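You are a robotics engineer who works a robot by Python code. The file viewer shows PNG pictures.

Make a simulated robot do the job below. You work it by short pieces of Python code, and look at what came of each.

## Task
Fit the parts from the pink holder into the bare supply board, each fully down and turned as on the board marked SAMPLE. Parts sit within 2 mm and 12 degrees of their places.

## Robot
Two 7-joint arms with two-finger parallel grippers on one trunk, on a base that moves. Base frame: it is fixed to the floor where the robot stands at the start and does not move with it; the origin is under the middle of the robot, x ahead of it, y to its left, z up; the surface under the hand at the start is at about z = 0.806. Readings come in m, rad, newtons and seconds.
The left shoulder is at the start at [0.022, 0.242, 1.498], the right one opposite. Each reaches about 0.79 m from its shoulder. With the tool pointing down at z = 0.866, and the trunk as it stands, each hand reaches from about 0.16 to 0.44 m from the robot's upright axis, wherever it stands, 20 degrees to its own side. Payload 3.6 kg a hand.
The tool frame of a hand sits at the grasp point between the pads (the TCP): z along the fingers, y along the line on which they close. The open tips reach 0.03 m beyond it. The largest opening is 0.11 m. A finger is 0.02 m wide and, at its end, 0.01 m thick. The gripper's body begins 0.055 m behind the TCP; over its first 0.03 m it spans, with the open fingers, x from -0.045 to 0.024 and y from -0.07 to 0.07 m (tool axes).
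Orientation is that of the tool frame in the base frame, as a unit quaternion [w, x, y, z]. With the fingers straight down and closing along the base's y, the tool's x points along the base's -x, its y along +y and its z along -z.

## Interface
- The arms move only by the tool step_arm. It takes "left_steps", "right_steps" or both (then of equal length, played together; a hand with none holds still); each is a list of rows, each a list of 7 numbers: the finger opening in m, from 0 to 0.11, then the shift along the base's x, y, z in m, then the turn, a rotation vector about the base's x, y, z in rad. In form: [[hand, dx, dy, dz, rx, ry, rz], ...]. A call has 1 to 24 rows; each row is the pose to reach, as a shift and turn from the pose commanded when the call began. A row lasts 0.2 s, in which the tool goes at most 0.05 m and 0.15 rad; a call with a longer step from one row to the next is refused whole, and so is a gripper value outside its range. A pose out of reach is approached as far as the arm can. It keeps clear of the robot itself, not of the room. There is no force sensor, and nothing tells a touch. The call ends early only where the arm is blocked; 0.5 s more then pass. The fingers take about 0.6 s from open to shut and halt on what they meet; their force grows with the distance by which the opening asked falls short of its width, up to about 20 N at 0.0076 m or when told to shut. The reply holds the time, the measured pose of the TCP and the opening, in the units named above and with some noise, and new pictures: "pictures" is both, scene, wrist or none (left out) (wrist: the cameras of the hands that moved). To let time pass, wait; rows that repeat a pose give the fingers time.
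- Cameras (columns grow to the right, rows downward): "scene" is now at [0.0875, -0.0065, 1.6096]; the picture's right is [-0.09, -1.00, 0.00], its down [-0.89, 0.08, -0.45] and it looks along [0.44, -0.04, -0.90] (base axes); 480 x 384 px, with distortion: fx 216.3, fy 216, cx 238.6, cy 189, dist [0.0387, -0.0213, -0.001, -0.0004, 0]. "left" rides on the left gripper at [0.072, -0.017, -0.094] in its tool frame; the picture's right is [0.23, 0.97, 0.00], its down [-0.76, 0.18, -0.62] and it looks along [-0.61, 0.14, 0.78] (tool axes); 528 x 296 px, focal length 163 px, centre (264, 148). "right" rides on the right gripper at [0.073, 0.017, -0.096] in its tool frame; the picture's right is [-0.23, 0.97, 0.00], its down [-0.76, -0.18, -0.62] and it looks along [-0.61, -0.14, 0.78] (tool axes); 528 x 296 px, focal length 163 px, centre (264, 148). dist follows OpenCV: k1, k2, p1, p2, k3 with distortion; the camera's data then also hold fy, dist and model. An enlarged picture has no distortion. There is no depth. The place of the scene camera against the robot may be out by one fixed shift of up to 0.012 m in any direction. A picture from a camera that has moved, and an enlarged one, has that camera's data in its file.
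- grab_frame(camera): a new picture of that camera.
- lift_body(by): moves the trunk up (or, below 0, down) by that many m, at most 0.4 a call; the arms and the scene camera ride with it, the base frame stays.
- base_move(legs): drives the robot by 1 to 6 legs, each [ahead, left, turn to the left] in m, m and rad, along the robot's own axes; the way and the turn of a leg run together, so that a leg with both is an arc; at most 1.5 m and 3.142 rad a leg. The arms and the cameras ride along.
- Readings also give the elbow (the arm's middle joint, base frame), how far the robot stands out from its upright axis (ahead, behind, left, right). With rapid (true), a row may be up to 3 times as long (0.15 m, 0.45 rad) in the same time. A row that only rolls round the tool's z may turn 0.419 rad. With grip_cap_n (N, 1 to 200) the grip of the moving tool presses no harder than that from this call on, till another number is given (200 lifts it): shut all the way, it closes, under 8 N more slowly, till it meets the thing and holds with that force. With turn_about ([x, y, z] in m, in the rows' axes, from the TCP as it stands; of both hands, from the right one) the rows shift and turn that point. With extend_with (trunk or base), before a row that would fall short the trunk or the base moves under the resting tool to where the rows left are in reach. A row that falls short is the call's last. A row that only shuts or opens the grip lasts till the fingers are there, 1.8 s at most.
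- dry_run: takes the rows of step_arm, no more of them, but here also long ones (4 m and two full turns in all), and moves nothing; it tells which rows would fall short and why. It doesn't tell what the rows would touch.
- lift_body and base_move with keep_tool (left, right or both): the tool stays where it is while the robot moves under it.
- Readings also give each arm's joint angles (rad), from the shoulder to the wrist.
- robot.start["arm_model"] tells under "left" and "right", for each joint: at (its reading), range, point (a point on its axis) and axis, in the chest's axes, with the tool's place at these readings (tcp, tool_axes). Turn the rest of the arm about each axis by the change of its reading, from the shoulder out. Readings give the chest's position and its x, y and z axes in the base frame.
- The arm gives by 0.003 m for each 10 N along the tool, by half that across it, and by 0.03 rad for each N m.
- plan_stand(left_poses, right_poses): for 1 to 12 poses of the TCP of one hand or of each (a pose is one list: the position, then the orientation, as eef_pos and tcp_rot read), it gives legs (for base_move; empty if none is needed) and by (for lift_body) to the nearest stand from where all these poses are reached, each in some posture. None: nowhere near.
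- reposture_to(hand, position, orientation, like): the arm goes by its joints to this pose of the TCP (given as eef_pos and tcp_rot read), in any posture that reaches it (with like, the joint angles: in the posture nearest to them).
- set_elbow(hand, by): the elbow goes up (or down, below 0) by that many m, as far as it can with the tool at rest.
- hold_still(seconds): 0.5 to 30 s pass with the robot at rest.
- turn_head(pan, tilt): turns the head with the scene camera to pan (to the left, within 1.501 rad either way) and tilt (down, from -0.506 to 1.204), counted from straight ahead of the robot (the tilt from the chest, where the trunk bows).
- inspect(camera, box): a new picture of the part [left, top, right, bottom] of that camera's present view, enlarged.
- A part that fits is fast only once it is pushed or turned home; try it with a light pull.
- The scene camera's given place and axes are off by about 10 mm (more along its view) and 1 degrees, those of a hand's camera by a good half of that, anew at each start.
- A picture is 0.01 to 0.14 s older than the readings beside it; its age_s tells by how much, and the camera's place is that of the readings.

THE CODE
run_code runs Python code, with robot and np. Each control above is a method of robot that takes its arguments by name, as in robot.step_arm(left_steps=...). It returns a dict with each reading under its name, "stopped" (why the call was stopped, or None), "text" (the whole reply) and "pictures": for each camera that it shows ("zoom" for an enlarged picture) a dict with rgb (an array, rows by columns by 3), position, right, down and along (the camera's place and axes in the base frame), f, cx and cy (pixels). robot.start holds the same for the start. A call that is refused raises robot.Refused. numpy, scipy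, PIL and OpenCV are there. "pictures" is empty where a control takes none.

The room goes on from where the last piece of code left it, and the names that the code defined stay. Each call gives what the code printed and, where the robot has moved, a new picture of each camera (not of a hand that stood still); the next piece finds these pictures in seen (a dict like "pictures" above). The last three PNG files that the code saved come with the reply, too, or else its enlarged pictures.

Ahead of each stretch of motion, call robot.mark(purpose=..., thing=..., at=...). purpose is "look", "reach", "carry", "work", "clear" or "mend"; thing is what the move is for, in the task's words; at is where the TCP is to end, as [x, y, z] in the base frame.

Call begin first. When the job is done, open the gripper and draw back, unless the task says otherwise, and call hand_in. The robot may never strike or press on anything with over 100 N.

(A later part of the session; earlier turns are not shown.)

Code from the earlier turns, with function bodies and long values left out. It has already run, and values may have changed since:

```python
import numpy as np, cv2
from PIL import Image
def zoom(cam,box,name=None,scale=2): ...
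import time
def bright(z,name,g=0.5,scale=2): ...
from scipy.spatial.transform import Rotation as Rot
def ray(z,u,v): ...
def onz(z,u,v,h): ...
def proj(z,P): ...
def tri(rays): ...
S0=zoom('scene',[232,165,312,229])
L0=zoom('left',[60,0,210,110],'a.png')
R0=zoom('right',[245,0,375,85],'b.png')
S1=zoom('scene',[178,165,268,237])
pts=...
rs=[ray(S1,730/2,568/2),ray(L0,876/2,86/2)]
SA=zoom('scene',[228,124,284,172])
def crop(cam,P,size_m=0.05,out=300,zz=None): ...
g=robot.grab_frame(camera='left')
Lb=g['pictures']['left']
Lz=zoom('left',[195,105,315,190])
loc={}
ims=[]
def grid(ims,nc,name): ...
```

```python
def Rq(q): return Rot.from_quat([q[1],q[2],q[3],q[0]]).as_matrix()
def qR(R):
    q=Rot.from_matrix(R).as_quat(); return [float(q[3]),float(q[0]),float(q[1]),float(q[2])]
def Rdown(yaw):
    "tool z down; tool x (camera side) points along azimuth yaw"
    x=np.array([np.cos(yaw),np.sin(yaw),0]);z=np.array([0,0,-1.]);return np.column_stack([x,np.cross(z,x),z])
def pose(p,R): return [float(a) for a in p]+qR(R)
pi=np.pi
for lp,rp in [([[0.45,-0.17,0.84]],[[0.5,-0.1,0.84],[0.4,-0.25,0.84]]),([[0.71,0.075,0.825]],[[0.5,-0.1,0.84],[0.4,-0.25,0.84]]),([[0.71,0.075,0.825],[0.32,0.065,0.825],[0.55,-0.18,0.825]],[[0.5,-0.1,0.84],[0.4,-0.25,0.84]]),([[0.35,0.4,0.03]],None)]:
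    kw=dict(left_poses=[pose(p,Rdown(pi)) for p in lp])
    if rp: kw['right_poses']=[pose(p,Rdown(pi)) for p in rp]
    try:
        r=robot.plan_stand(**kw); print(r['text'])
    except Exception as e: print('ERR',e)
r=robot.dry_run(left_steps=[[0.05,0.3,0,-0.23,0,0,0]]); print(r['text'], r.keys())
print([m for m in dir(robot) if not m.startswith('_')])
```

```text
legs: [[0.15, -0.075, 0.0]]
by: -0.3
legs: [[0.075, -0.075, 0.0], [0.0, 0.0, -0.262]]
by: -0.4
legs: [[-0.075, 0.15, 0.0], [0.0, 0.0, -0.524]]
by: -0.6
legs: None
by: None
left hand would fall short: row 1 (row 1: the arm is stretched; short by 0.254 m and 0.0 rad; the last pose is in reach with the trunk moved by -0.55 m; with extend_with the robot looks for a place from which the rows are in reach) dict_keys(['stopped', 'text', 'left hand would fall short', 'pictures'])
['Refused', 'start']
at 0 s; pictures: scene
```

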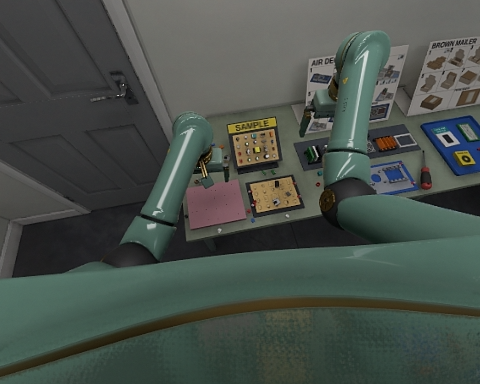

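```python
for zt in [0.04,0.06,0.1,0.15,0.2,0.3]:
    for xy in [(0.1,0.45),(0.35,0.3),(-0.3,0.4)]:
        r=robot.plan_stand(left_poses=[pose([xy[0],xy[1],zt],Rdown(pi))]); print(zt,xy,r['text'].replace('\n',' '))
AM=robot.start['arm_model']
def rodr(a,t):
    K=np.array([[0,-a[2],a[1]],[a[2],0,-a[0]],[-a[1],a[0],0]]);return np.eye(3)+np.sin(t)*K+(1-np.cos(t))*K@K
class Arm:
    def __init__(s,m):
        s.q0=np.array(m['at']);s.lim=np.array(m['range']);s.p=np.array(m['point']);s.a=np.array(m['axis']);s.a/=np.linalg.norm(s.a,axis=1)[:,None]
        s.tcp=np.array(m['tcp']);U,_,V=np.linalg.svd(np.array(m['tool_axes']).T);s.R=U@V
    def fk(s,q):
        R=np.eye(3);t=np.zeros(3);P=[];A=[]
        for i in range(7):
            P.append(R@s.p[i]+t);A.append(R@s.a[i])
            Ri=rodr(s.a[i],q[i]-s.q0[i]); t=t+R@(s.p[i]-Ri@s.p[i]); R=R@Ri
        return R@s.tcp+t,R@s.R,np.array(P),np.array(A)
    def ik(s,p,R,q,it=60,marg=0.05,qref=None):
        q=np.array(q,float)
        for k in range(it):
            pp,RR,P,A=s.fk(q)
            e=np.r_[p-pp,0.2*Rot.from_matrix(R@RR.T).as_rotvec()]
            n=np.linalg.norm(e)
            if n<2e-4: break
            J=np.vstack([np.cross(A,pp-P).T,0.2*A.T])
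            for _ in range(3):
                dq=J.T@np.linalg.solve(J@J.T+1e-4*np.eye(6),e)
                bad=((q<=s.lim[:,0]+marg+1e-6)&(dq<0))|((q>=s.lim[:,1]-marg-1e-6)&(dq>0))
                if not bad.any(): break
                J[:,bad]=0
            m=np.abs(dq).max()
            if m>0.4: dq*=0.4/m
            q=np.clip(q+dq,s.lim[:,0]+marg,s.lim[:,1]-marg)
        return q,n
ARM={h:Arm(AM[h]) for h in ('left','right')}
st=robot.start
for h in ARM:
    p,R,P,A=ARM[h].fk(st[h+'_joint angles']);C=np.array(st['chest axes']).T
    print(C@p+st['chest position'],st[h+'_eef_pos'])
```

```text
0.04 (0.1, 0.45) legs: None by: None
0.04 (0.35, 0.3) legs: None by: None
0.04 (-0.3, 0.4) legs: None by: None
0.06 (0.1, 0.45) legs: None by: None
0.06 (0.35, 0.3) legs: None by: None
0.06 (-0.3, 0.4) legs: None by: None
0.1 (0.1, 0.45) legs: None by: None
0.1 (0.35, 0.3) legs: None by: None
0.1 (-0.3, 0.4) legs: None by: None
0.15 (0.1, 0.45) legs: [[-0.075, 0.15, 0.0]] by: -0.6
0.15 (0.35, 0.3) legs: [] by: -0.6
0.15 (-0.3, 0.4) legs: [[-0.375, 0.075, 0.0], [0.0, 0.0, 0.262]] by: -0.6
0.2 (0.1, 0.45) legs: [[-0.075, 0.15, 0.0]] by: -0.6
0.2 (0.35, 0.3) legs: [] by: -0.6
0.2 (-0.3, 0.4) legs: [[-0.375, 0.075, 0.0], [0.0, 0.0, 0.262]] by: -0.6
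0.3 (0.1, 0.45) legs: [] by: -0.6
0.3 (0.35, 0.3) legs: [] by: -0.6
0.3 (-0.3, 0.4) legs: [[-0.225, 0.15, 0.0]] by: -0.6
[0.40435955 0.07916603 1.05483989] [0.4033, 0.0789, 1.0552]
[ 0.47827761 -0.26415228  1.14710606] [0.4775, -0.2637, 1.1478]
at 0 s; pictures: scene
```

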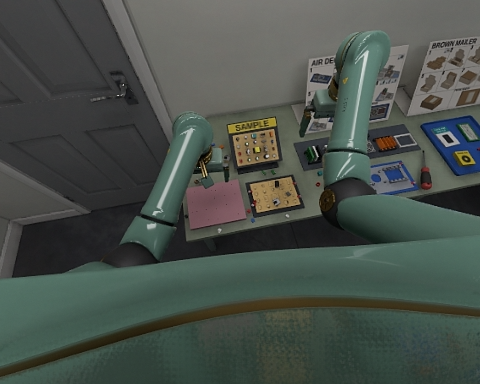

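```python
Sb=zoom('scene',[150,190,310,318])
off=np.array([-0.008,0.021,0])
print('leg foot',onz(Sb,362/2,368/2,0),onz(Sb,398/2,362/2,0))
print('table corner',onz(Sb,218/2,309/2,0.794)+off, onz(Sb,958/2,163/2,0.794)+off, onz(Lb,344,9,0.794), onz(Lb,289,190,0.794))
Sz=zoom('scene',[222,112,302,176])
Rz=zoom('right',[280,60,410,175],'a.png')
Lz2=zoom('left',[100,100,230,200],'b.png')
```

```text
leg foot [0.40117993 0.17103763 0.        ] [0.40455138 0.1274709  0.        ]
table corner [0.28216526 0.19292152 0.794     ] [ 0.33663384 -0.28898661  0.794     ] [0.28913443 0.18857007 0.794     ] [0.77023131 0.25449158 0.794     ]
at 0 s; pictures: a.png, b.png
```

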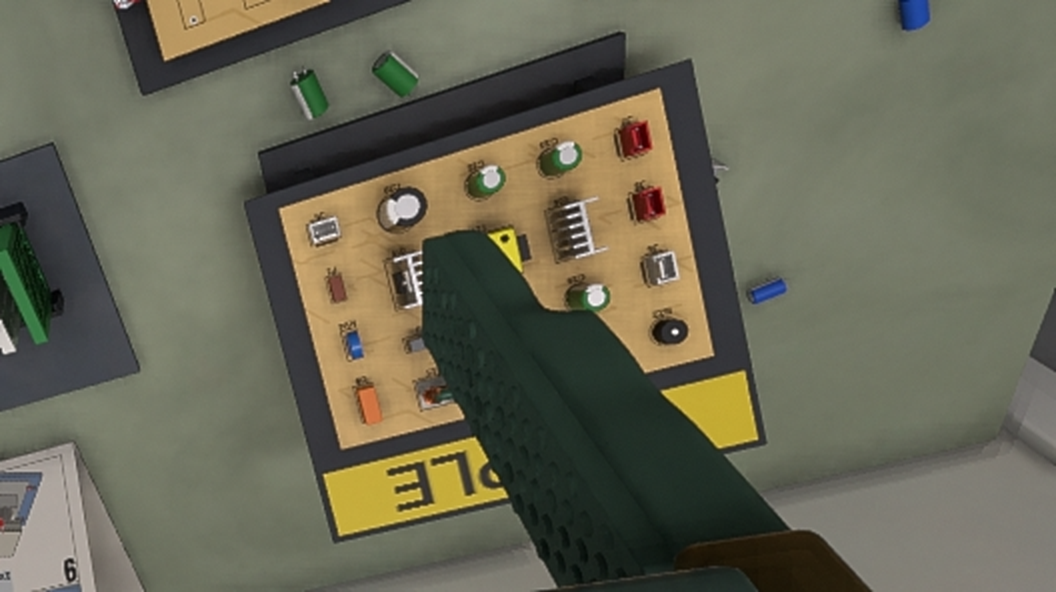

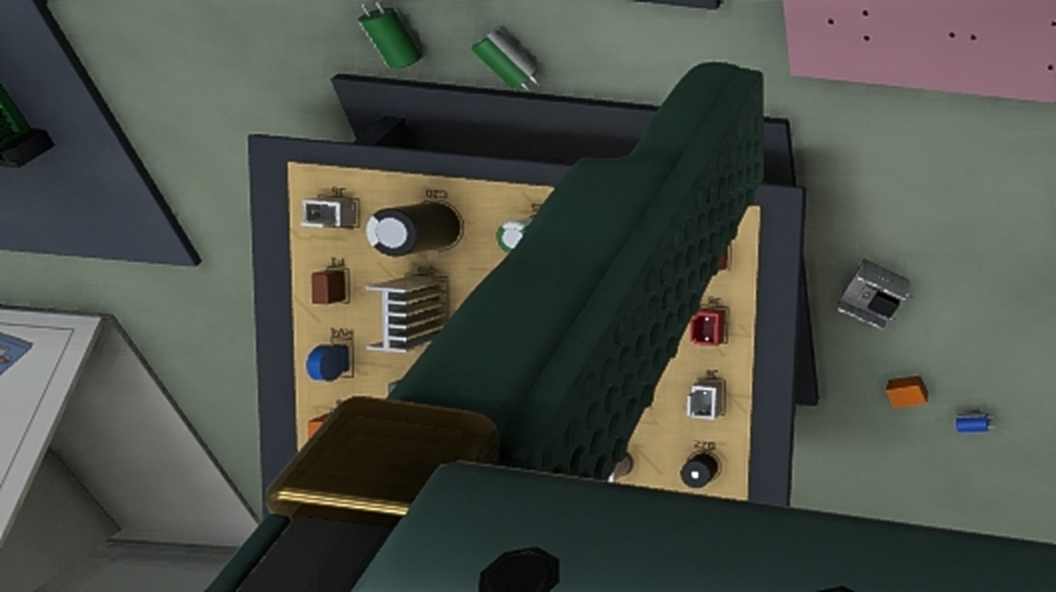

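```python
for n,(a,b) in dict(panelFR=((245,203),(249,135)),panelFL=((691,60),(805,188)),baseFR=((259,153),(333,79)),baseFL=((625,33),(789,120))).items():
    print(n,tri([ray(Rz,a[0]/2,a[1]/2),ray(Lz2,b[0]/2,b[1]/2)]))
def rs_(u,v):
    p,d=ray(Sz,u/2,v/2); return p+off,d
for n,(a,b) in dict(panelBR=((333,541),(643,56)),panelBL=((766,443),(54,150)),panelFR=((245,203),(726,580)),panelFL=((691,60),(146,681))).items():
    print(n,tri([ray(Rz,a[0]/2,a[1]/2),rs_(*b)]))
print('base BL',onz(Lz2,818/2,404/2,0.794))
print('table back edge',onz(Rz,1000/2,440/2,0.794),onz(Rz,400/2,570/2,0.794))
# parts by L+R
print('grA',tri([ray(Rz,309/2,95/2),ray(Lz2,390/2,38/2)]),'grB',tri([ray(Rz,395/2,73/2),ray(Lz2,504/2,58/2)]),'blueB',tri([ray(Rz,766/2,292/2),ray(Lz2,972/2,423/2)]))
```

```text
panelFR (array([ 0.58666561, -0.21875988,  0.82435246]), [np.float64(0.0006423259165259126), np.float64(0.0006423259165259535)])
panelFL (array([ 0.56345101, -0.00990461,  0.82619857]), [np.float64(0.001030845197268478), np.float64(0.001030845197268613)])
baseFR (array([ 0.57527575, -0.20537787,  0.79216437]), [np.float64(0.0012339944267617412), np.float64(0.001233994426761763)])
baseFL (array([ 0.55505012, -0.024804  ,  0.7928367 ]), [np.float64(0.0014563499829282512), np.float64(0.0014563499829281998)])
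panelBR (array([ 0.75536114, -0.20321876,  0.91067035]), [np.float64(0.002322275445764722), np.float64(0.002322275445764476)])
panelBL (array([0.72880093, 0.0097451 , 0.91463686]), [np.float64(8.505251710818413e-06), np.float64(8.505251710747976e-06)])
panelFR (array([ 0.58478938, -0.21878143,  0.82977652]), [np.float64(0.0011604864369459144), np.float64(0.0011604864369460547)])
panelFL (array([ 0.56507475, -0.00824837,  0.82430501]), [np.float64(0.00011327744422461527), np.float64(0.00011327744422486118)])
base BL [ 0.71972621 -0.00613417  0.794     ]
table back edge [0.88072556 0.2577875  0.794     ] [ 0.91657089 -0.13946719  0.794     ]
grA (array([ 0.55027776, -0.17738698,  0.79447685]), [np.float64(0.0006380826613140887), np.float64(0.0006380826613141911)]) grB (array([ 0.54891215, -0.13479953,  0.79542835]), [np.float64(0.00028643871061614776), np.float64(0.0002864387106162329)]) blueB (array([0.721897  , 0.07537352, 0.79231558]), [np.float64(0.0031310018681963234), np.float64(0.0031310018681962827)])
at 0 s; pictures: none, as the robot has not moved
```

```python
from scipy.spatial.transform import Slerp
class S: pass
S.r=robot.start
S.cmd={h:(np.array(S.r[h+'_eef_pos']),Rq(S.r[h+'_tcp_rot'])) for h in ('left','right')}
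S.grip={'left':0.11,'right':0.11}
S.log=[]
def meas(h): return np.array(S.r[h+'_eef_pos']),Rq(S.r[h+'_tcp_rot'])
def upd(r,resync=False):
    S.r={**S.r,**r}
    if resync:
        for h in ('left','right'): S.cmd[h]=meas(h)
def rv(R): return Rot.from_matrix(R).as_rotvec()
def rm(v): return Rot.from_rotvec(np.asarray(v,float)).as_matrix()
def dense(p0,R0,g0,wps,blend=0.03):
    P=[p0];Rs=[R0];G=[g0];K=[0]
    for w in wps:
        p=np.array(w[0],float) if w[0] is not None else P[-1]; R=w[1] if len(w)>1 and w[1] is not None else Rs[-1]; g=w[2] if len(w)>2 and w[2] is not None else G[-1]
        pa,Ra,ga=P[-1],Rs[-1],G[-1]; v=rv(R@Ra.T)
        n=max(2,int(np.ceil(max(np.linalg.norm(p-pa),np.linalg.norm(v)/3)/0.001)))
        for i in range(1,n+1):
            t=i/n;P.append(pa+(p-pa)*t);Rs.append(rm(v*t)@Ra);G.append(ga+(g-ga)*t)
        K.append(len(P)-1)
    P=np.array(P);G=np.array(G);Q=Rot.from_matrix(np.array(Rs)).as_quat()
    for i in range(1,len(Q)):
        if Q[i]@Q[i-1]<0: Q[i]*=-1
    if len(wps)>1 and blend>0:
        P2=P.copy();Q2=Q.copy();N=len(P)
        for i in range(N):
            w=int(min(blend/0.001,i*0.7,(N-1-i)*0.7))
            if w>0: P2[i]=P[i-w:i+w+1].mean(0);Q2[i]=Q[i-w:i+w+1].mean(0)
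        P,Q=P2,Q2/np.linalg.norm(Q2,axis=1)[:,None]
    return P,Rot.from_quat(Q),G
def prof(n):
    a=min(3,max(1,n//3)); v=np.array([min(1,(i+0.6)/a,(n-i-0.4)/a) for i in range(n)]); return np.cumsum(v)/v.sum(),v.max()/v.sum()
def plan(L=None,R=None,v=0.045,blend=0.03,nmin=1):
    D={}
    for h,w in (('left',L),('right',R)):
        if w:
            P,Q,G=dense(*S.cmd[h],S.grip[h],w,blend)
            ds=np.maximum(np.linalg.norm(np.diff(P,axis=0),axis=1),(Q[1:]*Q[:-1].inv()).magnitude()/3)+1e-9
            D[h]=(P,Q,G,np.r_[0,np.cumsum(ds)])
    Lm=max(d[3][-1] for d in D.values()); n=nmin
    while Lm*prof(n)[1]>v: n+=1
    u=prof(n)[0]; out={}
    for h,(P,Q,G,s) in D.items():
        t=np.clip(u*s[-1],0,s[-1])
        out[h]=(np.stack([np.interp(t,s,P[:,k]) for k in range(3)],1),Slerp(s,Q)(t).as_matrix(),np.interp(t,s,G))
    return out
def rows(h,tr,i0,i1,base=None):
    p0,R0=base or S.cmd[h]
    return [[float(np.clip(tr[2][i],0,0.11))]+[float(a) for a in tr[0][i]-p0]+[float(a) for a in rv(tr[1][i]@R0.T)] for i in range(i0,i1)]
def dry(out):
    res=[]
    for h,tr in out.items():
        n=len(tr[0]); rw=rows(h,tr,0,n)
        if n>24: rw=[rw[i] for i in np.unique(np.linspace(0,n-1,24).round().astype(int))]
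        res.append(robot.dry_run(**{h+'_steps':rw})['text'])
    return res
def run(out,**kw):
    n=len(next(iter(out.values()))[0]); k=int(np.ceil(n/22)); ed=np.linspace(0,n,k+1).round().astype(int)
    for a,b in zip(ed[:-1],ed[1:]):
        r=robot.step_arm(**{h+'_steps':rows(h,tr,a,b) for h,tr in out.items()},**kw); upd(r)
        for h,tr in out.items(): S.cmd[h]=(tr[0][b-1].copy(),tr[1][b-1].copy()); S.grip[h]=float(tr[2][b-1])
        bad=r['stopped'] or any(np.linalg.norm(meas(h)[0]-S.cmd[h][0])>0.006 for h in out)
        if bad:
            print('!!STOP',r['text']); upd(r,True); raise RuntimeError('stopped')
    return r
def move(L=None,R=None,v=0.045,blend=0.03,nmin=1,check=True,**kw):
    out=plan(L,R,v,blend,nmin)
    if check:
        d=dry(out)
        if any('short' in t and 'no row' not in t.lower() for t in d): print(d); raise RuntimeError('dry run')
    r=run(out,**kw)
    for h in out:
        p,Rm=meas(h); print(h,'t',r['t'],p.round(4),'err',((p-S.cmd[h][0])*1e3).round(1),'mrad',(rv(Rm@S.cmd[h][1].T)*1e3).round(0),'grip',r[h+'_grip_width'],'q',np.round(r[h+'_joint angles'],2))
    return r
D2=np.pi/180
out=plan(L=[([0.24,0.38,1.03],Rdown(115*D2),0.11)]); print(len(out['left'][0]),dry(out))
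```

```text
12 ['every row is in reach']
at 0 s; pictures: scene
```

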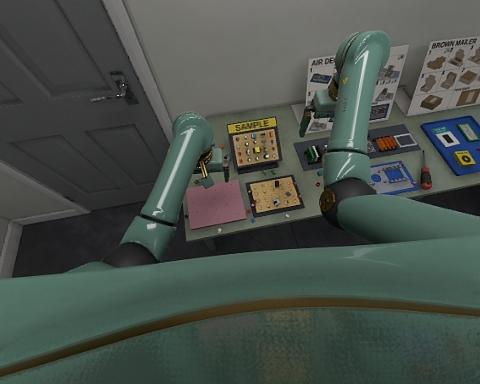

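```python
CAMS={'left':(528,296,163.,264.,148.),'right':(528,296,163.,264.,148.),'scene':(480,384,216.3,238.6,189.)}
def mosaic(cam,box,k=6):
    W,H,f,cx,cy=CAMS[cam]; w,h=W/k,H/k
    l,t,r_,b=box; l=max(l,0);t=max(t,0);r_=min(r_,W);b=min(b,H)
    nx=max(1,int(np.ceil((r_-l-2)/(w-3))));ny=max(1,int(np.ceil((b-t-2)/(h-3))))
    xs=np.linspace(l,r_-w,nx) if nx>1 else [(l+r_-w)/2]; ys=np.linspace(t,b-h,ny) if ny>1 else [(t+b-h)/2]
    zs=[]
    for y in ys:
        for x in xs:
            x=float(min(max(x,0),W-w));y=float(min(max(y,0),H-h))
            zs.append(robot.inspect(camera=cam,box=[x,y,x+w,y+h])['pictures']['zoom'])
    if len(zs)==1: o=dict(zs[0])
    else:
        F=f*k
        ex=np.array([[(0-z['cx'])/z['f'],(0-z['cy'])/z['f'],(W-1-z['cx'])/z['f'],(H-1-z['cy'])/z['f']] for z in zs])*F
        x0,y0=np.floor(ex[:,:2].min(0));x1,y1=np.ceil(ex[:,2:].max(0))
        img=np.zeros((int(y1-y0),int(x1-x0),3),np.uint8)
        for z in zs:
            s=F/z['f'];M=np.array([[s,0,-x0-s*(z['cx']-PC)-PC],[0,s,-y0-s*(z['cy']-PC)-PC]])
            a=cv2.warpAffine(z['rgb'],M,img.shape[1::-1],flags=cv2.INTER_CUBIC,borderMode=cv2.BORDER_REPLICATE)
            m=cv2.warpAffine(np.ones((H,W),np.uint8),M,img.shape[1::-1],flags=cv2.INTER_NEAREST)>0
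            img[m]=a[m]
        o=dict(zs[0]);o.update(rgb=img,f=F,cx=-x0,cy=-y0)
    o['cam']=cam; o['t']=S.r['t']
    if cam!='scene': o['tool']=meas(cam); o['cmd']=S.cmd[cam]
    return o
PC=0.0
t0=time.time()
for b in ([100,20,188,69.33],[100.5,20.5,188.5,69.83],[101,21,189,70],[220,123.33,308,172.67]):
    z=robot.inspect(camera='left',box=b)['pictures']['zoom'];print(b,z['f'],z['cx'],z['cy'],z['position'],z['right'],z['age_s'])
print(time.time()-t0)
for b in ([200,150,280,214],[198.6,157,278.6,221],[20,20,100,84]):
    z=robot.inspect(camera='scene',box=b)['pictures']['zoom'];print(b,z['f'],z['cx'],z['cy'],z['position'],z['right'])
t0=time.time()
V=[]
V.append(mosaic('left',[50,0,335,130]));V.append(mosaic('right',[245,0,490,85]));V.append(mosaic('scene',[182,170,308,232]))
print(time.time()-t0,[v['rgb'].shape for v in V])
Image.fromarray(V[0]['rgb']).save('a.png')
```

```text
[100, 20, 188, 69.33] 978.2 984.0 768.1 [0.3315 0.0614 1.1499] [-0.2277  0.9737  0.0012] 0.028
[100.5, 20.5, 188.5, 69.83] 978.2 981.0 765.1 [0.3315 0.0614 1.1499] [-0.2277  0.9737  0.0012] 0.028
[101, 21, 189, 70] 978.2 978.0 763.0 [0.3315 0.0614 1.1499] [-0.2277  0.9737  0.0012] 0.028
[220, 123.33, 308, 172.67] 976.9 264.0 148.0 [0.3315 0.0614 1.1499] [-0.2277  0.9737  0.0012] 0.028
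1.2327651977539062
[200, 150, 280, 214] 1298.0 231.6 233.8 [ 0.0875 -0.0065  1.6096] [-0.0857 -0.9963  0.    ]
[198.6, 157, 278.6, 221] 1298.0 239.7 191.9 [ 0.0875 -0.0065  1.6096] [-0.0857 -0.9963  0.    ]
[20, 20, 100, 84] 1289.8 1290.3 997.5 [ 0.0875 -0.0065  1.6096] [-0.0857 -0.9963  0.    ]
9.124252319335938 [(780, 1711, 3), (510, 1469, 3), (385, 756, 3)]
at 0 s; pictures: a.png
```

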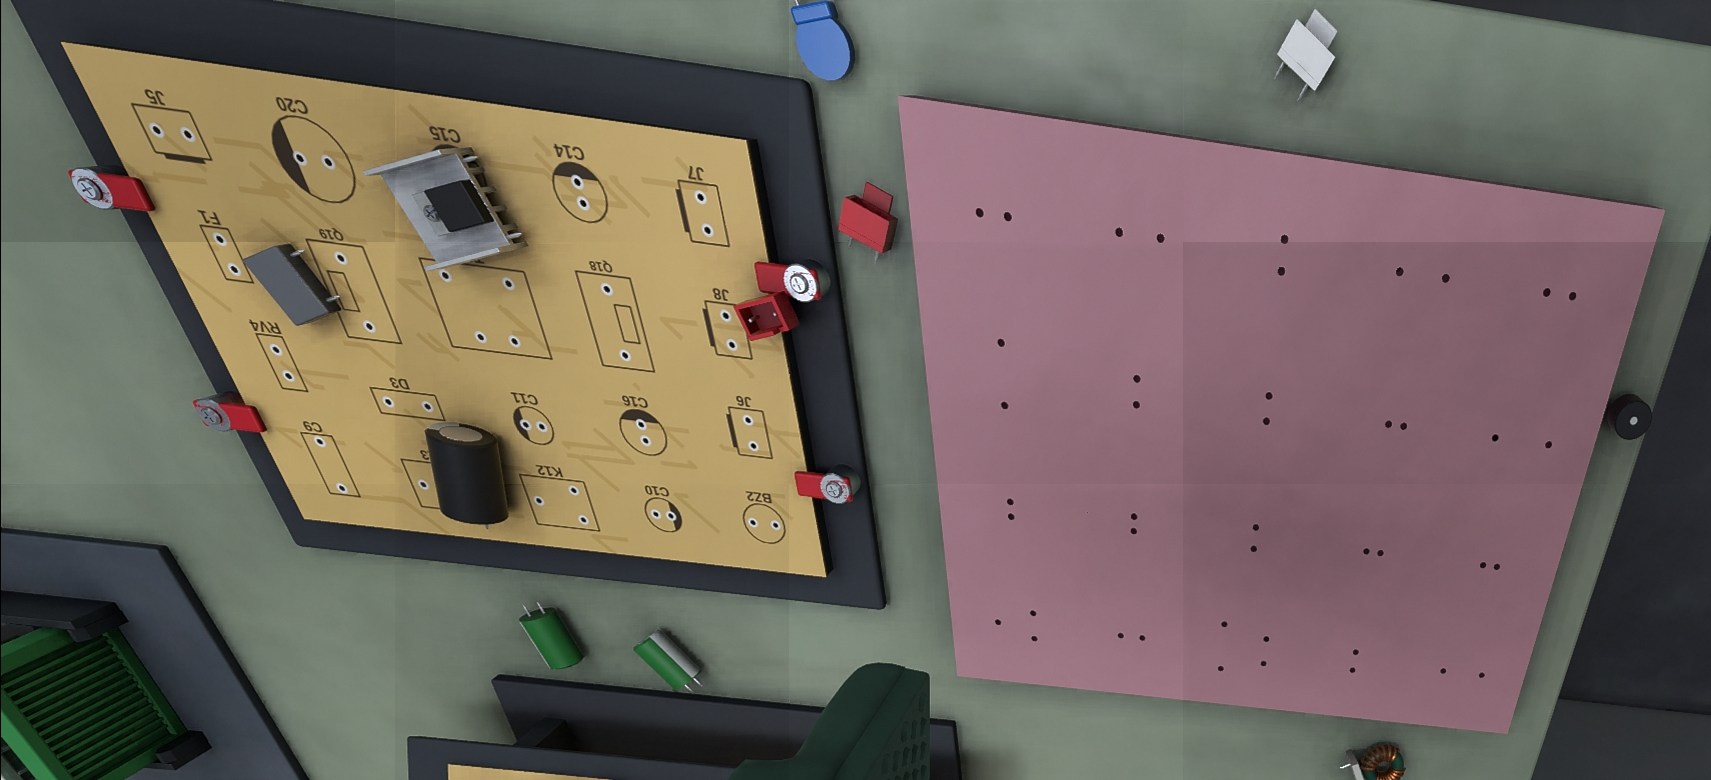

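```python
robot.mark(purpose='look',thing='missing parts and room for the base',at=[0.24,0.38,1.03])
r=move(L=[([0.24,0.38,1.03],Rdown(115*D2),0.11)])
print(r['text'])
bright(zoom('left',[0,0,330,185]),'a.png',0.55)
bright(zoom('left',[200,0,528,185]),'b.png',0.55)
```

```text
left t 2.9 [0.2401 0.3813 1.0305] err [0.1 1.3 0.5] mrad [ 5. -3. -4.] grip 0.1097 q [-0.37  0.73 -0.05  1.98  1.2  -1.78 -0.28]
t: 2.9
left_eef_pos: [0.2401, 0.3813, 1.0305]
left_tcp_rot: [0.0, 0.539, 0.842, 0.003]
left_grip_width: 0.1097
left_joint angles: [-0.374, 0.731, -0.051, 1.981, 1.196, -1.778, -0.276]
left_elbow: [-0.0368, 0.4489, 1.2715]
right_eef_pos: [0.4771, -0.2635, 1.148]
right_tcp_rot: [0.0, 0.001, 1.0, -0.001]
right_grip_width: 0.1101
right_joint angles: [0.567, -0.175, 0.284, 1.477, 1.765, 2.592, 1.799]
right_elbow: [0.2098, -0.1976, 1.2503]
left joints allow a turn about the tool's z of: [2.967, -3.316]
trunk travel left (down, up): [-0.612, 0.151]
robot x, y, heading: [-0.0004, 0.001, 0.004]
stands out: [0.53, 0.278, 0.524, 0.334]
chest position: [0.0034, 0.0, 1.4976]
chest axes: [[1.0, 0.0, -0.0059], [0.0, 1.0, -0.0001], [0.0059, 0.0001, 1.0]]
head pan, tilt: [-0.086, 1.11]
at 3 s; pictures: scene, left, a.png, b.png
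```

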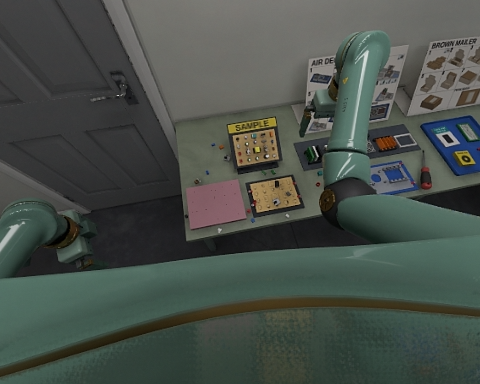

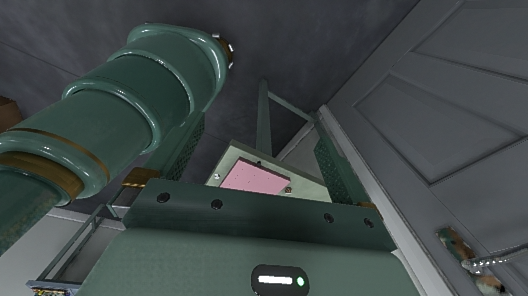

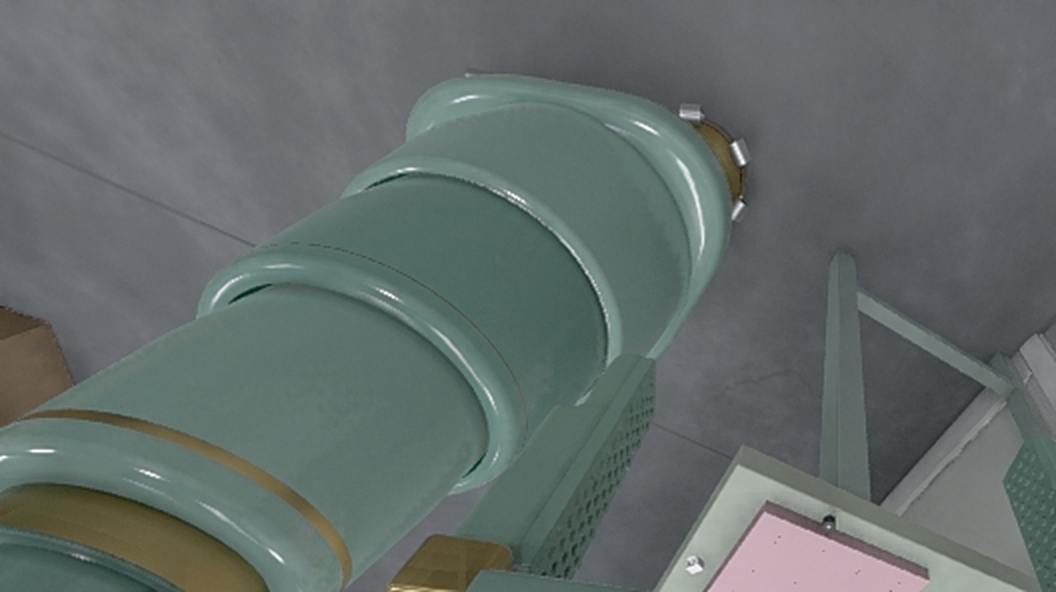

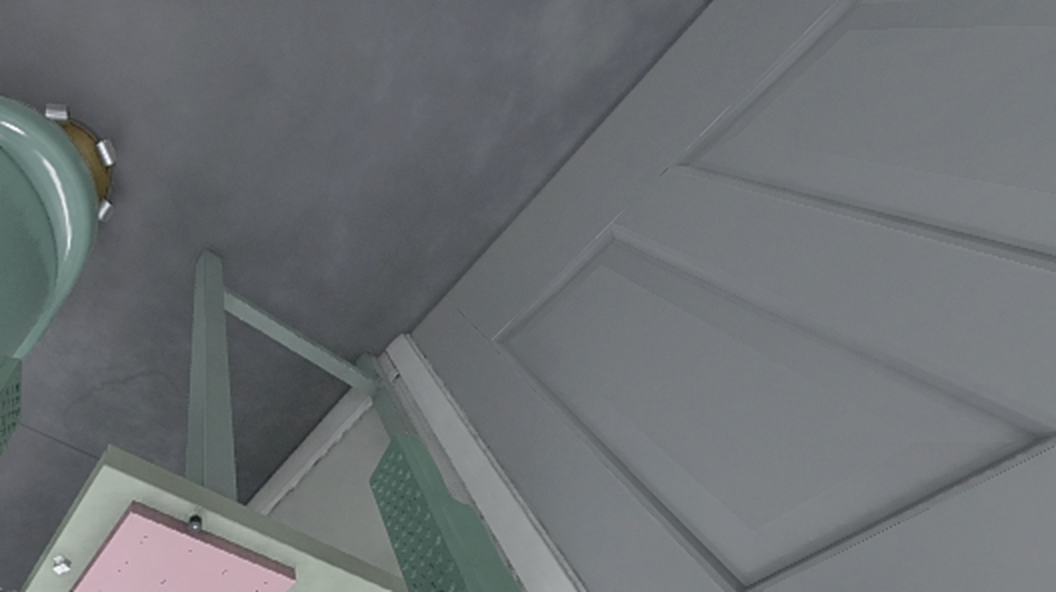

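```python
Z=zoom('left',[0,0,330,185])
for n,(u,v,h) in dict(wheel1=(748,160,0.1),wheel2=(742,215,0.1),wheel3=(690,106,0.1),legfoot=(842,255,0),legfoot2=(830,262,0),legfoot3=(856,262,0)).items(): print(n,onz(Z,u/2,v/2,h).round(3))
# silhouette: nearest approach of rays to the upright axis
for u,v in [(730,225),(700,305),(650,360),(590,400),(520,460),(470,490),(410,530),(360,580)]:
    p,d=ray(Z,u/2,v/2); t=-(p[:2]@d[:2])/(d[:2]@d[:2]); X=p+t*d; print((u,v),X.round(3),np.hypot(*X[:2]).round(3))
z=zoom('scene',[165,100,305,200],'a.png',3)
```

```text
wheel1 [0.151 0.232 0.1  ]
wheel2 [0.188 0.152 0.1  ]
wheel3 [0.039 0.24  0.1  ]
legfoot [0.389 0.186 0.   ]
legfoot2 [0.378 0.159 0.   ]
legfoot3 [0.421 0.192 0.   ]
(730, 225) [ 0.173 -0.008 -0.335] 0.173
(700, 305) [0.205 0.005 0.2  ] 0.205
(650, 360) [ 0.184 -0.004  0.43 ] 0.184
(590, 400) [ 0.151 -0.014  0.564] 0.151
(520, 460) [ 0.131 -0.018  0.698] 0.132
(470, 490) [ 0.114 -0.02   0.756] 0.116
(410, 530) [ 0.1   -0.021  0.817] 0.102
(360, 580) [ 0.097 -0.021  0.87 ] 0.1
at 3 s; pictures: a.png
```

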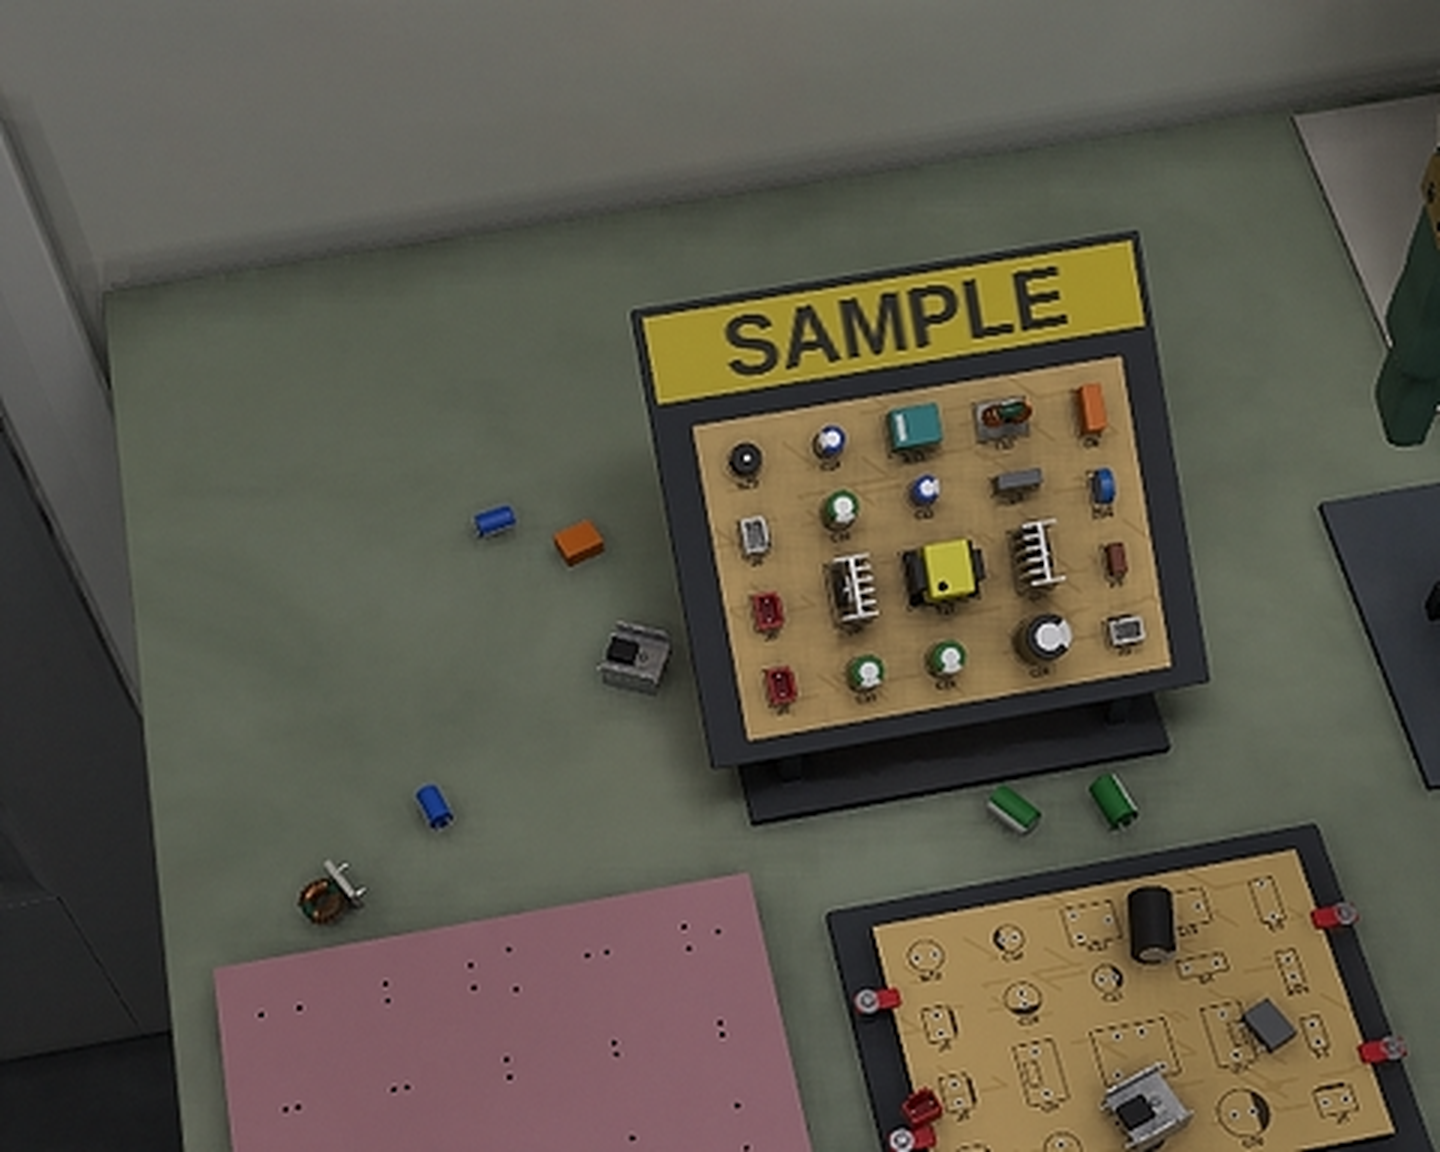

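```python
V.append(mosaic('left',[215,150,300,199]));V.append(mosaic('scene',[182,170,308,232]))
lib=r'''
from scipy.optimize import least_squares
from scipy import ndimage as ndi
def blobs(z,rad):
    "dark round blobs of about rad px; returns continuous px coords"
    g=z['rgb'].astype(np.float32).mean(2)
    k=int(2*np.ceil(rad*1.7+1)+1)
    bg=cv2.morphologyEx(cv2.GaussianBlur(g,(0,0),0.6),cv2.MORPH_CLOSE,cv2.getStructuringElement(cv2.MORPH_ELLIPSE,(k,k)))
    d=(bg-g)/(bg+8)
    m=(d>0.42)&(bg>45)
    n,lab,st,ce=cv2.connectedComponentsWithStats(m.astype(np.uint8),connectivity=8)
    out=[]
    for i in range(1,n):
        x,y,w,h,a=st[i]
        if a<max(2,0.15*np.pi*rad*rad) or a>3.5*np.pi*rad*rad+6 or max(w,h)>3.2*min(w,h)+1 or a<0.5*w*h: continue
        if x<3 or y<3 or x+w>g.shape[1]-3 or y+h>g.shape[0]-3: continue
        sl=(slice(y-1,y+h+1),slice(x-1,x+w+1))
        ww=np.clip(d[sl]-0.2,0,0.45)*cv2.dilate((lab[sl]==i).astype(np.uint8),np.ones((3,3),np.uint8))
        yy,xx=np.mgrid[sl]; out.append([(ww*xx).sum()/ww.sum()+0.5,(ww*yy).sum()/ww.sum()+0.5])
    return np.array(out).reshape(-1,2)
def camR(z):
    U,_,Vt=np.linalg.svd(np.column_stack([z['right'],z['down'],z['along']])); return U@Vt
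def withpose(z,p,R):
    o=dict(z);o.update(position=p,right=R[:,0],down=R[:,1],along=R[:,2]);return o
def apply6(z,x):
    R=camR(z); return withpose(z,z['position']+R@x[:3],R@rm(x[3:6]))
def corr(z):
    o=apply6(z,CAL[z['cam']]); o['raw']={k:z[k] for k in ('position','right','down','along')}; return o
def match(z,tol=0.0012,search=0.012):
    "z: corrected view. returns {name: uv}"
    names=list(PT);X=np.array([PT[n] for n in names]);uv=proj(z,X);dep=(X-z['position'])@z['along']
    H,W=z['rgb'].shape[:2]; res={}
    for grp in 'BH':
        ok=np.array([(n[0]=='h')==(grp=='H') for n in names])&(dep>0.03)&(uv[:,0]>-30)&(uv[:,0]<W+30)&(uv[:,1]>-30)&(uv[:,1]<H+30)
        if ok.sum()<4: continue
        idx=np.where(ok)[0]; s=z['f']/np.median(dep[idx]); B=blobs(z,0.0009*s)
        if len(B)<4: continue
        U=uv[idx]; Dd=B[None]-U[:,None]; cand=Dd[np.linalg.norm(Dd,axis=2)<search*s]
        if len(cand)==0: continue
        sc=[np.exp(-(np.linalg.norm(Dd-c,axis=2).min(1)/(0.001*s))**2).sum() for c in cand]
        U2=U+cand[int(np.argmax(sc))]
        for it,tl in enumerate((1.3*tol,tol,0.6*tol,0.4*tol)):
            dd=np.linalg.norm(B[None]-U2[:,None],axis=2);j=dd.argmin(1);g=dd.min(1)<tl*s+0.5
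            if g.sum()<4: break
            if g.sum()>=7:
                A=np.c_[U,np.ones(len(U))]; U2=A@np.linalg.lstsq(A[g],B[j[g]],rcond=None)[0]
            else: U2=U+(B[j[g]]-U[g]).mean(0)
        if g.sum()>=4:
            for a,b,gg in zip(idx,j,g):
                if gg: res[names[a]]=B[b]
    return res
'''
open('lib1.py','w').write(lib);exec(lib)
B=blobs(V[0],3.3);print(len(B))
lab=dict(J5=[(156,130),(188,134)],C20=[(299,158),(328,162)],C14=[(577,182),(583,202)],J7=[(700,197),(707,230)],F1=[(220,239),(234,268)],Q19=[(341,258),(369,326)],T17=[(445,275),(508,284),(481,337),(514,341)],Q18=[(607,289),(625,355)],J8=[(726,315),(732,344)],RV4=[(276,349),(288,376)],D3=[(388,401),(427,406)],C11=[(525,425),(541,427)],C16=[(641,424),(646,441)],J6=[(748,420),(753,446)],C9=[(320,441),(342,488)],L13=[(423,484)],K12=[(539,500),(573,490),(583,519)],C10=[(655,514),(670,516)],BZ2=[(753,523),(776,525)])
PT={}
for n,l in lab.items():
    for i,p in enumerate(l):
        d=np.linalg.norm(B-p,axis=1); 
        if d.min()>3: print('miss',n,i,d.min()); q=np.array(p)+0.5
        else: q=B[d.argmin()]
        PT[f'{n}_{i}']=onz(V[0],*q,0.804)
k=0
for b in B:
    if 960<b[0]<1590 and 190<b[1]<690:
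        PT[f'h{k}']=onz(V[0],*b,0.806);k+=1
print(k)
CAL={c:np.zeros(6) for c in ('left','right','scene')}
for v in V:
    m=match(corr(v),search=0.03 if v['cam']=='scene' else 0.012); v['obs']=m
    print(v['cam'],len(m),sum(n[0]=='h' for n in m),np.mean([m[n]-proj(v,PT[n]) for n in m],0) if m else None)
```

```text
118
43
left 83 43 [-0.08529405 -0.09021958]
right 53 17 [ 3.27571767 -6.032732  ]
scene 83 43 [28.14753266 -9.86084494]
left 20 20 [-18.83347275   2.39440406]
scene 83 43 [28.10819668 -9.79868489]
at 3 s; pictures: 107_zoom.png, 108_zoom.png, 109_zoom.png
```

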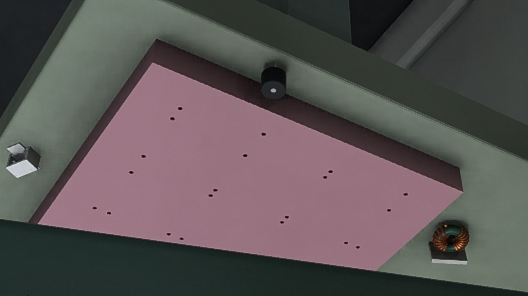

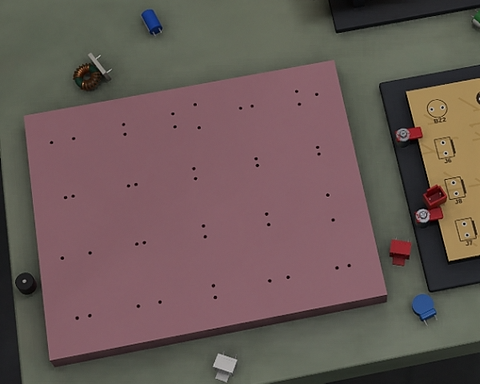

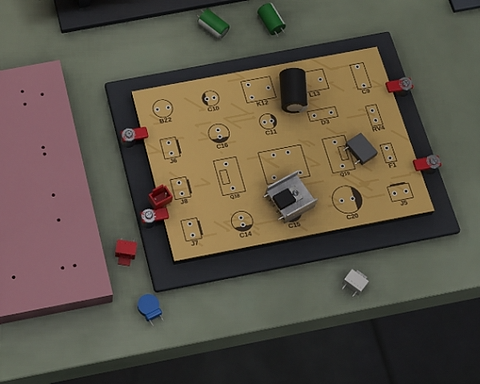

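```python
lib=r'''
from scipy.sparse import lil_matrix
ZP={'B':0.804,'H':0.806}
def BA(views=None,verbose=True):
    vs=[v for v in (views or V) if len(v.get('obs',{}))>=6]
    names=list(PT);ni={n:i for i,n in enumerate(names)};isH=np.array([n[0]=='h' for n in names])
    cams=['left','right','scene'];nv=len(vs);N=len(names)
    x0=np.r_[np.concatenate([CAL[c] for c in cams]),ZP['B'],ZP['H'],np.array([PT[n][:2] for n in names]).ravel(),np.zeros(6*nv)]
    o1=20;o2=20+2*N
    dat=[(cams.index(v['cam']),v['position'],camR(v),np.array([ni[n] for n in v['obs']]),np.array(list(v['obs'].values())),v['f'],np.array([v['cx'],v['cy']])) for v in vs]
    sc=np.r_[[.004]*3,[.007]*3,[.004]*3,[.007]*3,[.012]*3,[.015]*3]; sv=np.r_[[SIGV[0]]*3,[SIGV[1]]*3]
    def f(x):
        X=np.c_[x[o1:o2].reshape(-1,2),np.where(isH,x[19],x[18])];r=[]
        for k,(c,p,R,ix,uv,F,cc) in enumerate(dat):
            e=x[o2+6*k:o2+6*k+6];a=x[6*c:6*c+6]
            pp=p+R@a[:3]+e[:3];RR=rm(e[3:])@R@rm(a[3:])
            Y=(X[ix]-pp)@RR; r.append(((Y[:,:2]/Y[:,2:]*F+cc-uv)/0.35).ravel())
        r+= [x[:18]/sc,(x[o2:].reshape(-1,6)/sv).ravel(),[(x[19]-0.806)/0.001],(x[o1:o2]-x0[o1:o2])/0.05]
        return np.concatenate(r)
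    x=x0.copy(); nobs=sum(2*len(d[3]) for d in dat)
    for it in range(5):
        r=f(x);J=np.empty((len(r),len(x)))
        for i in range(len(x)):
            xx=x.copy();xx[i]+=1e-6;J[:,i]=(f(xx)-r)/1e-6
        w=np.ones(len(r))
        if it>1: w[:nobs]=1/np.sqrt(1+(r[:nobs]/2.5)**2)
        Hh=(J*w[:,None]).T@(J*w[:,None]); x=x-np.linalg.solve(Hh,J.T@(r*w*w))
    r=f(x);sd=np.sqrt(np.diag(np.linalg.inv(Hh)))
    for i,c in enumerate(cams): CAL[c]=x[6*i:6*i+6]
    ZP['B'],ZP['H']=x[18:20]
    for i,n in enumerate(names): PT[n]=np.r_[x[o1+2*i:o1+2*i+2],x[19] if isH[i] else x[18]]
    if verbose:
        for i,c in enumerate(cams): print(c,(CAL[c]*1e3).round(2),'sd',(sd[6*i:6*i+6]*1e3).round(2))
        print('z',x[18:20].round(5),(sd[18:20]*1e3).round(2),'J7',PT['J7_0'].round(5),(sd[o1+2*ni['J7_0']:][:2]*1e3).round(2))
        o=0
        for k,d in enumerate(dat):
            n=2*len(d[3]); 
            if verbose>1 or k>=nv-4: print(k,cams[d[0]],n//2,'rms %.2f'%(0.35*np.sqrt(np.mean(r[o:o+n]**2))),(x[o2+6*k:o2+6*k+6]*1e3).round(2))
            o+=n
SIGV=[0.0003,0.001]
'''
open('lib2.py','w').write(lib);exec(lib)
BA(verbose=2)
for v in V:
    v['obs']=match(corr(v),search=0.004)
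BA(verbose=2)
for v in V:
    if 'tool' in v: p,R=v['tool'];print(v['cam'],(R.T@(v['position']-p)).round(4),(R.T@camR(v)).round(4).tolist())
Image.new('RGB',(8,8)).save('a.png')
```

```text
left [ -1.31 -11.76  -6.57 -14.97   3.62  -4.24] sd [1.47 1.01 1.91 1.05 2.35 2.79]
right [  1.07  -5.66   1.91  -2.41   3.37 -15.61] sd [2.5  2.22 2.01 2.75 2.54 2.9 ]
scene [-9.48  7.62  9.11 -6.76 -7.14 -0.62] sd [2.58 1.81 3.63 1.61 2.29 3.21]
z [0.80412 0.80653] [0.97 0.96] J7 [ 0.38186 -0.10036  0.80412] [1.75 1.93]
0 left 83 rms 0.05 [-0.   -0.1  -0.11 -0.46 -0.13 -0.31]
1 right 53 rms 0.05 [-0.02  0.01 -0.03 -0.15 -0.02  0.29]
2 scene 83 rms 0.09 [ 0.01  0.   -0.04  0.02  0.    0.  ]
3 left 20 rms 0.06 [ 0.04  0.09  0.1   0.07 -0.56  0.43]
4 scene 83 rms 0.09 [-0.01  0.    0.04  0.01  0.02  0.01]
left [ -1.25 -12.02  -7.11 -14.95   2.99  -3.49] sd [1.47 1.01 1.91 1.05 2.35 2.79]
right [  0.51  -5.93   1.25  -2.3    2.77 -14.87] sd [2.5  2.22 2.01 2.75 2.54 2.9 ]
scene [-9.52  8.05  8.14 -6.78 -6.73  0.25] sd [2.58 1.81 3.63 1.61 2.29 3.21]
z [0.80408 0.80648] [0.97 0.96] J7 [ 0.3812  -0.10061  0.80408] [1.76 1.93]
0 left 83 rms 0.05 [-0.02 -0.1  -0.11 -0.43 -0.11 -0.3 ]
1 right 53 rms 0.05 [-0.02  0.01 -0.03 -0.15 -0.01  0.27]
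2 scene 83 rms 0.09 [ 0.01  0.   -0.04  0.02  0.    0.  ]
3 left 20 rms 0.06 [ 0.04  0.08  0.1   0.04 -0.54  0.39]
4 scene 83 rms 0.09 [-0.01  0.    0.04  0.01  0.02  0.01]
left [ 0.0718 -0.0177 -0.0947] [[0.2277, -0.7625, -0.6056], [0.9737, 0.1763, 0.1442], [-0.0032, -0.6226, 0.7826]]
right [ 0.071   0.0154 -0.0952] [[-0.2271, -0.7625, -0.6059], [0.9739, -0.1795, -0.1391], [-0.0027, -0.6216, 0.7833]]
left [ 0.0705 -0.018  -0.094 ] [[0.2277, -0.7601, -0.6086], [0.9737, 0.1784, 0.1415], [0.001, -0.6248, 0.7808]]
at 3 s; pictures: a.png
```

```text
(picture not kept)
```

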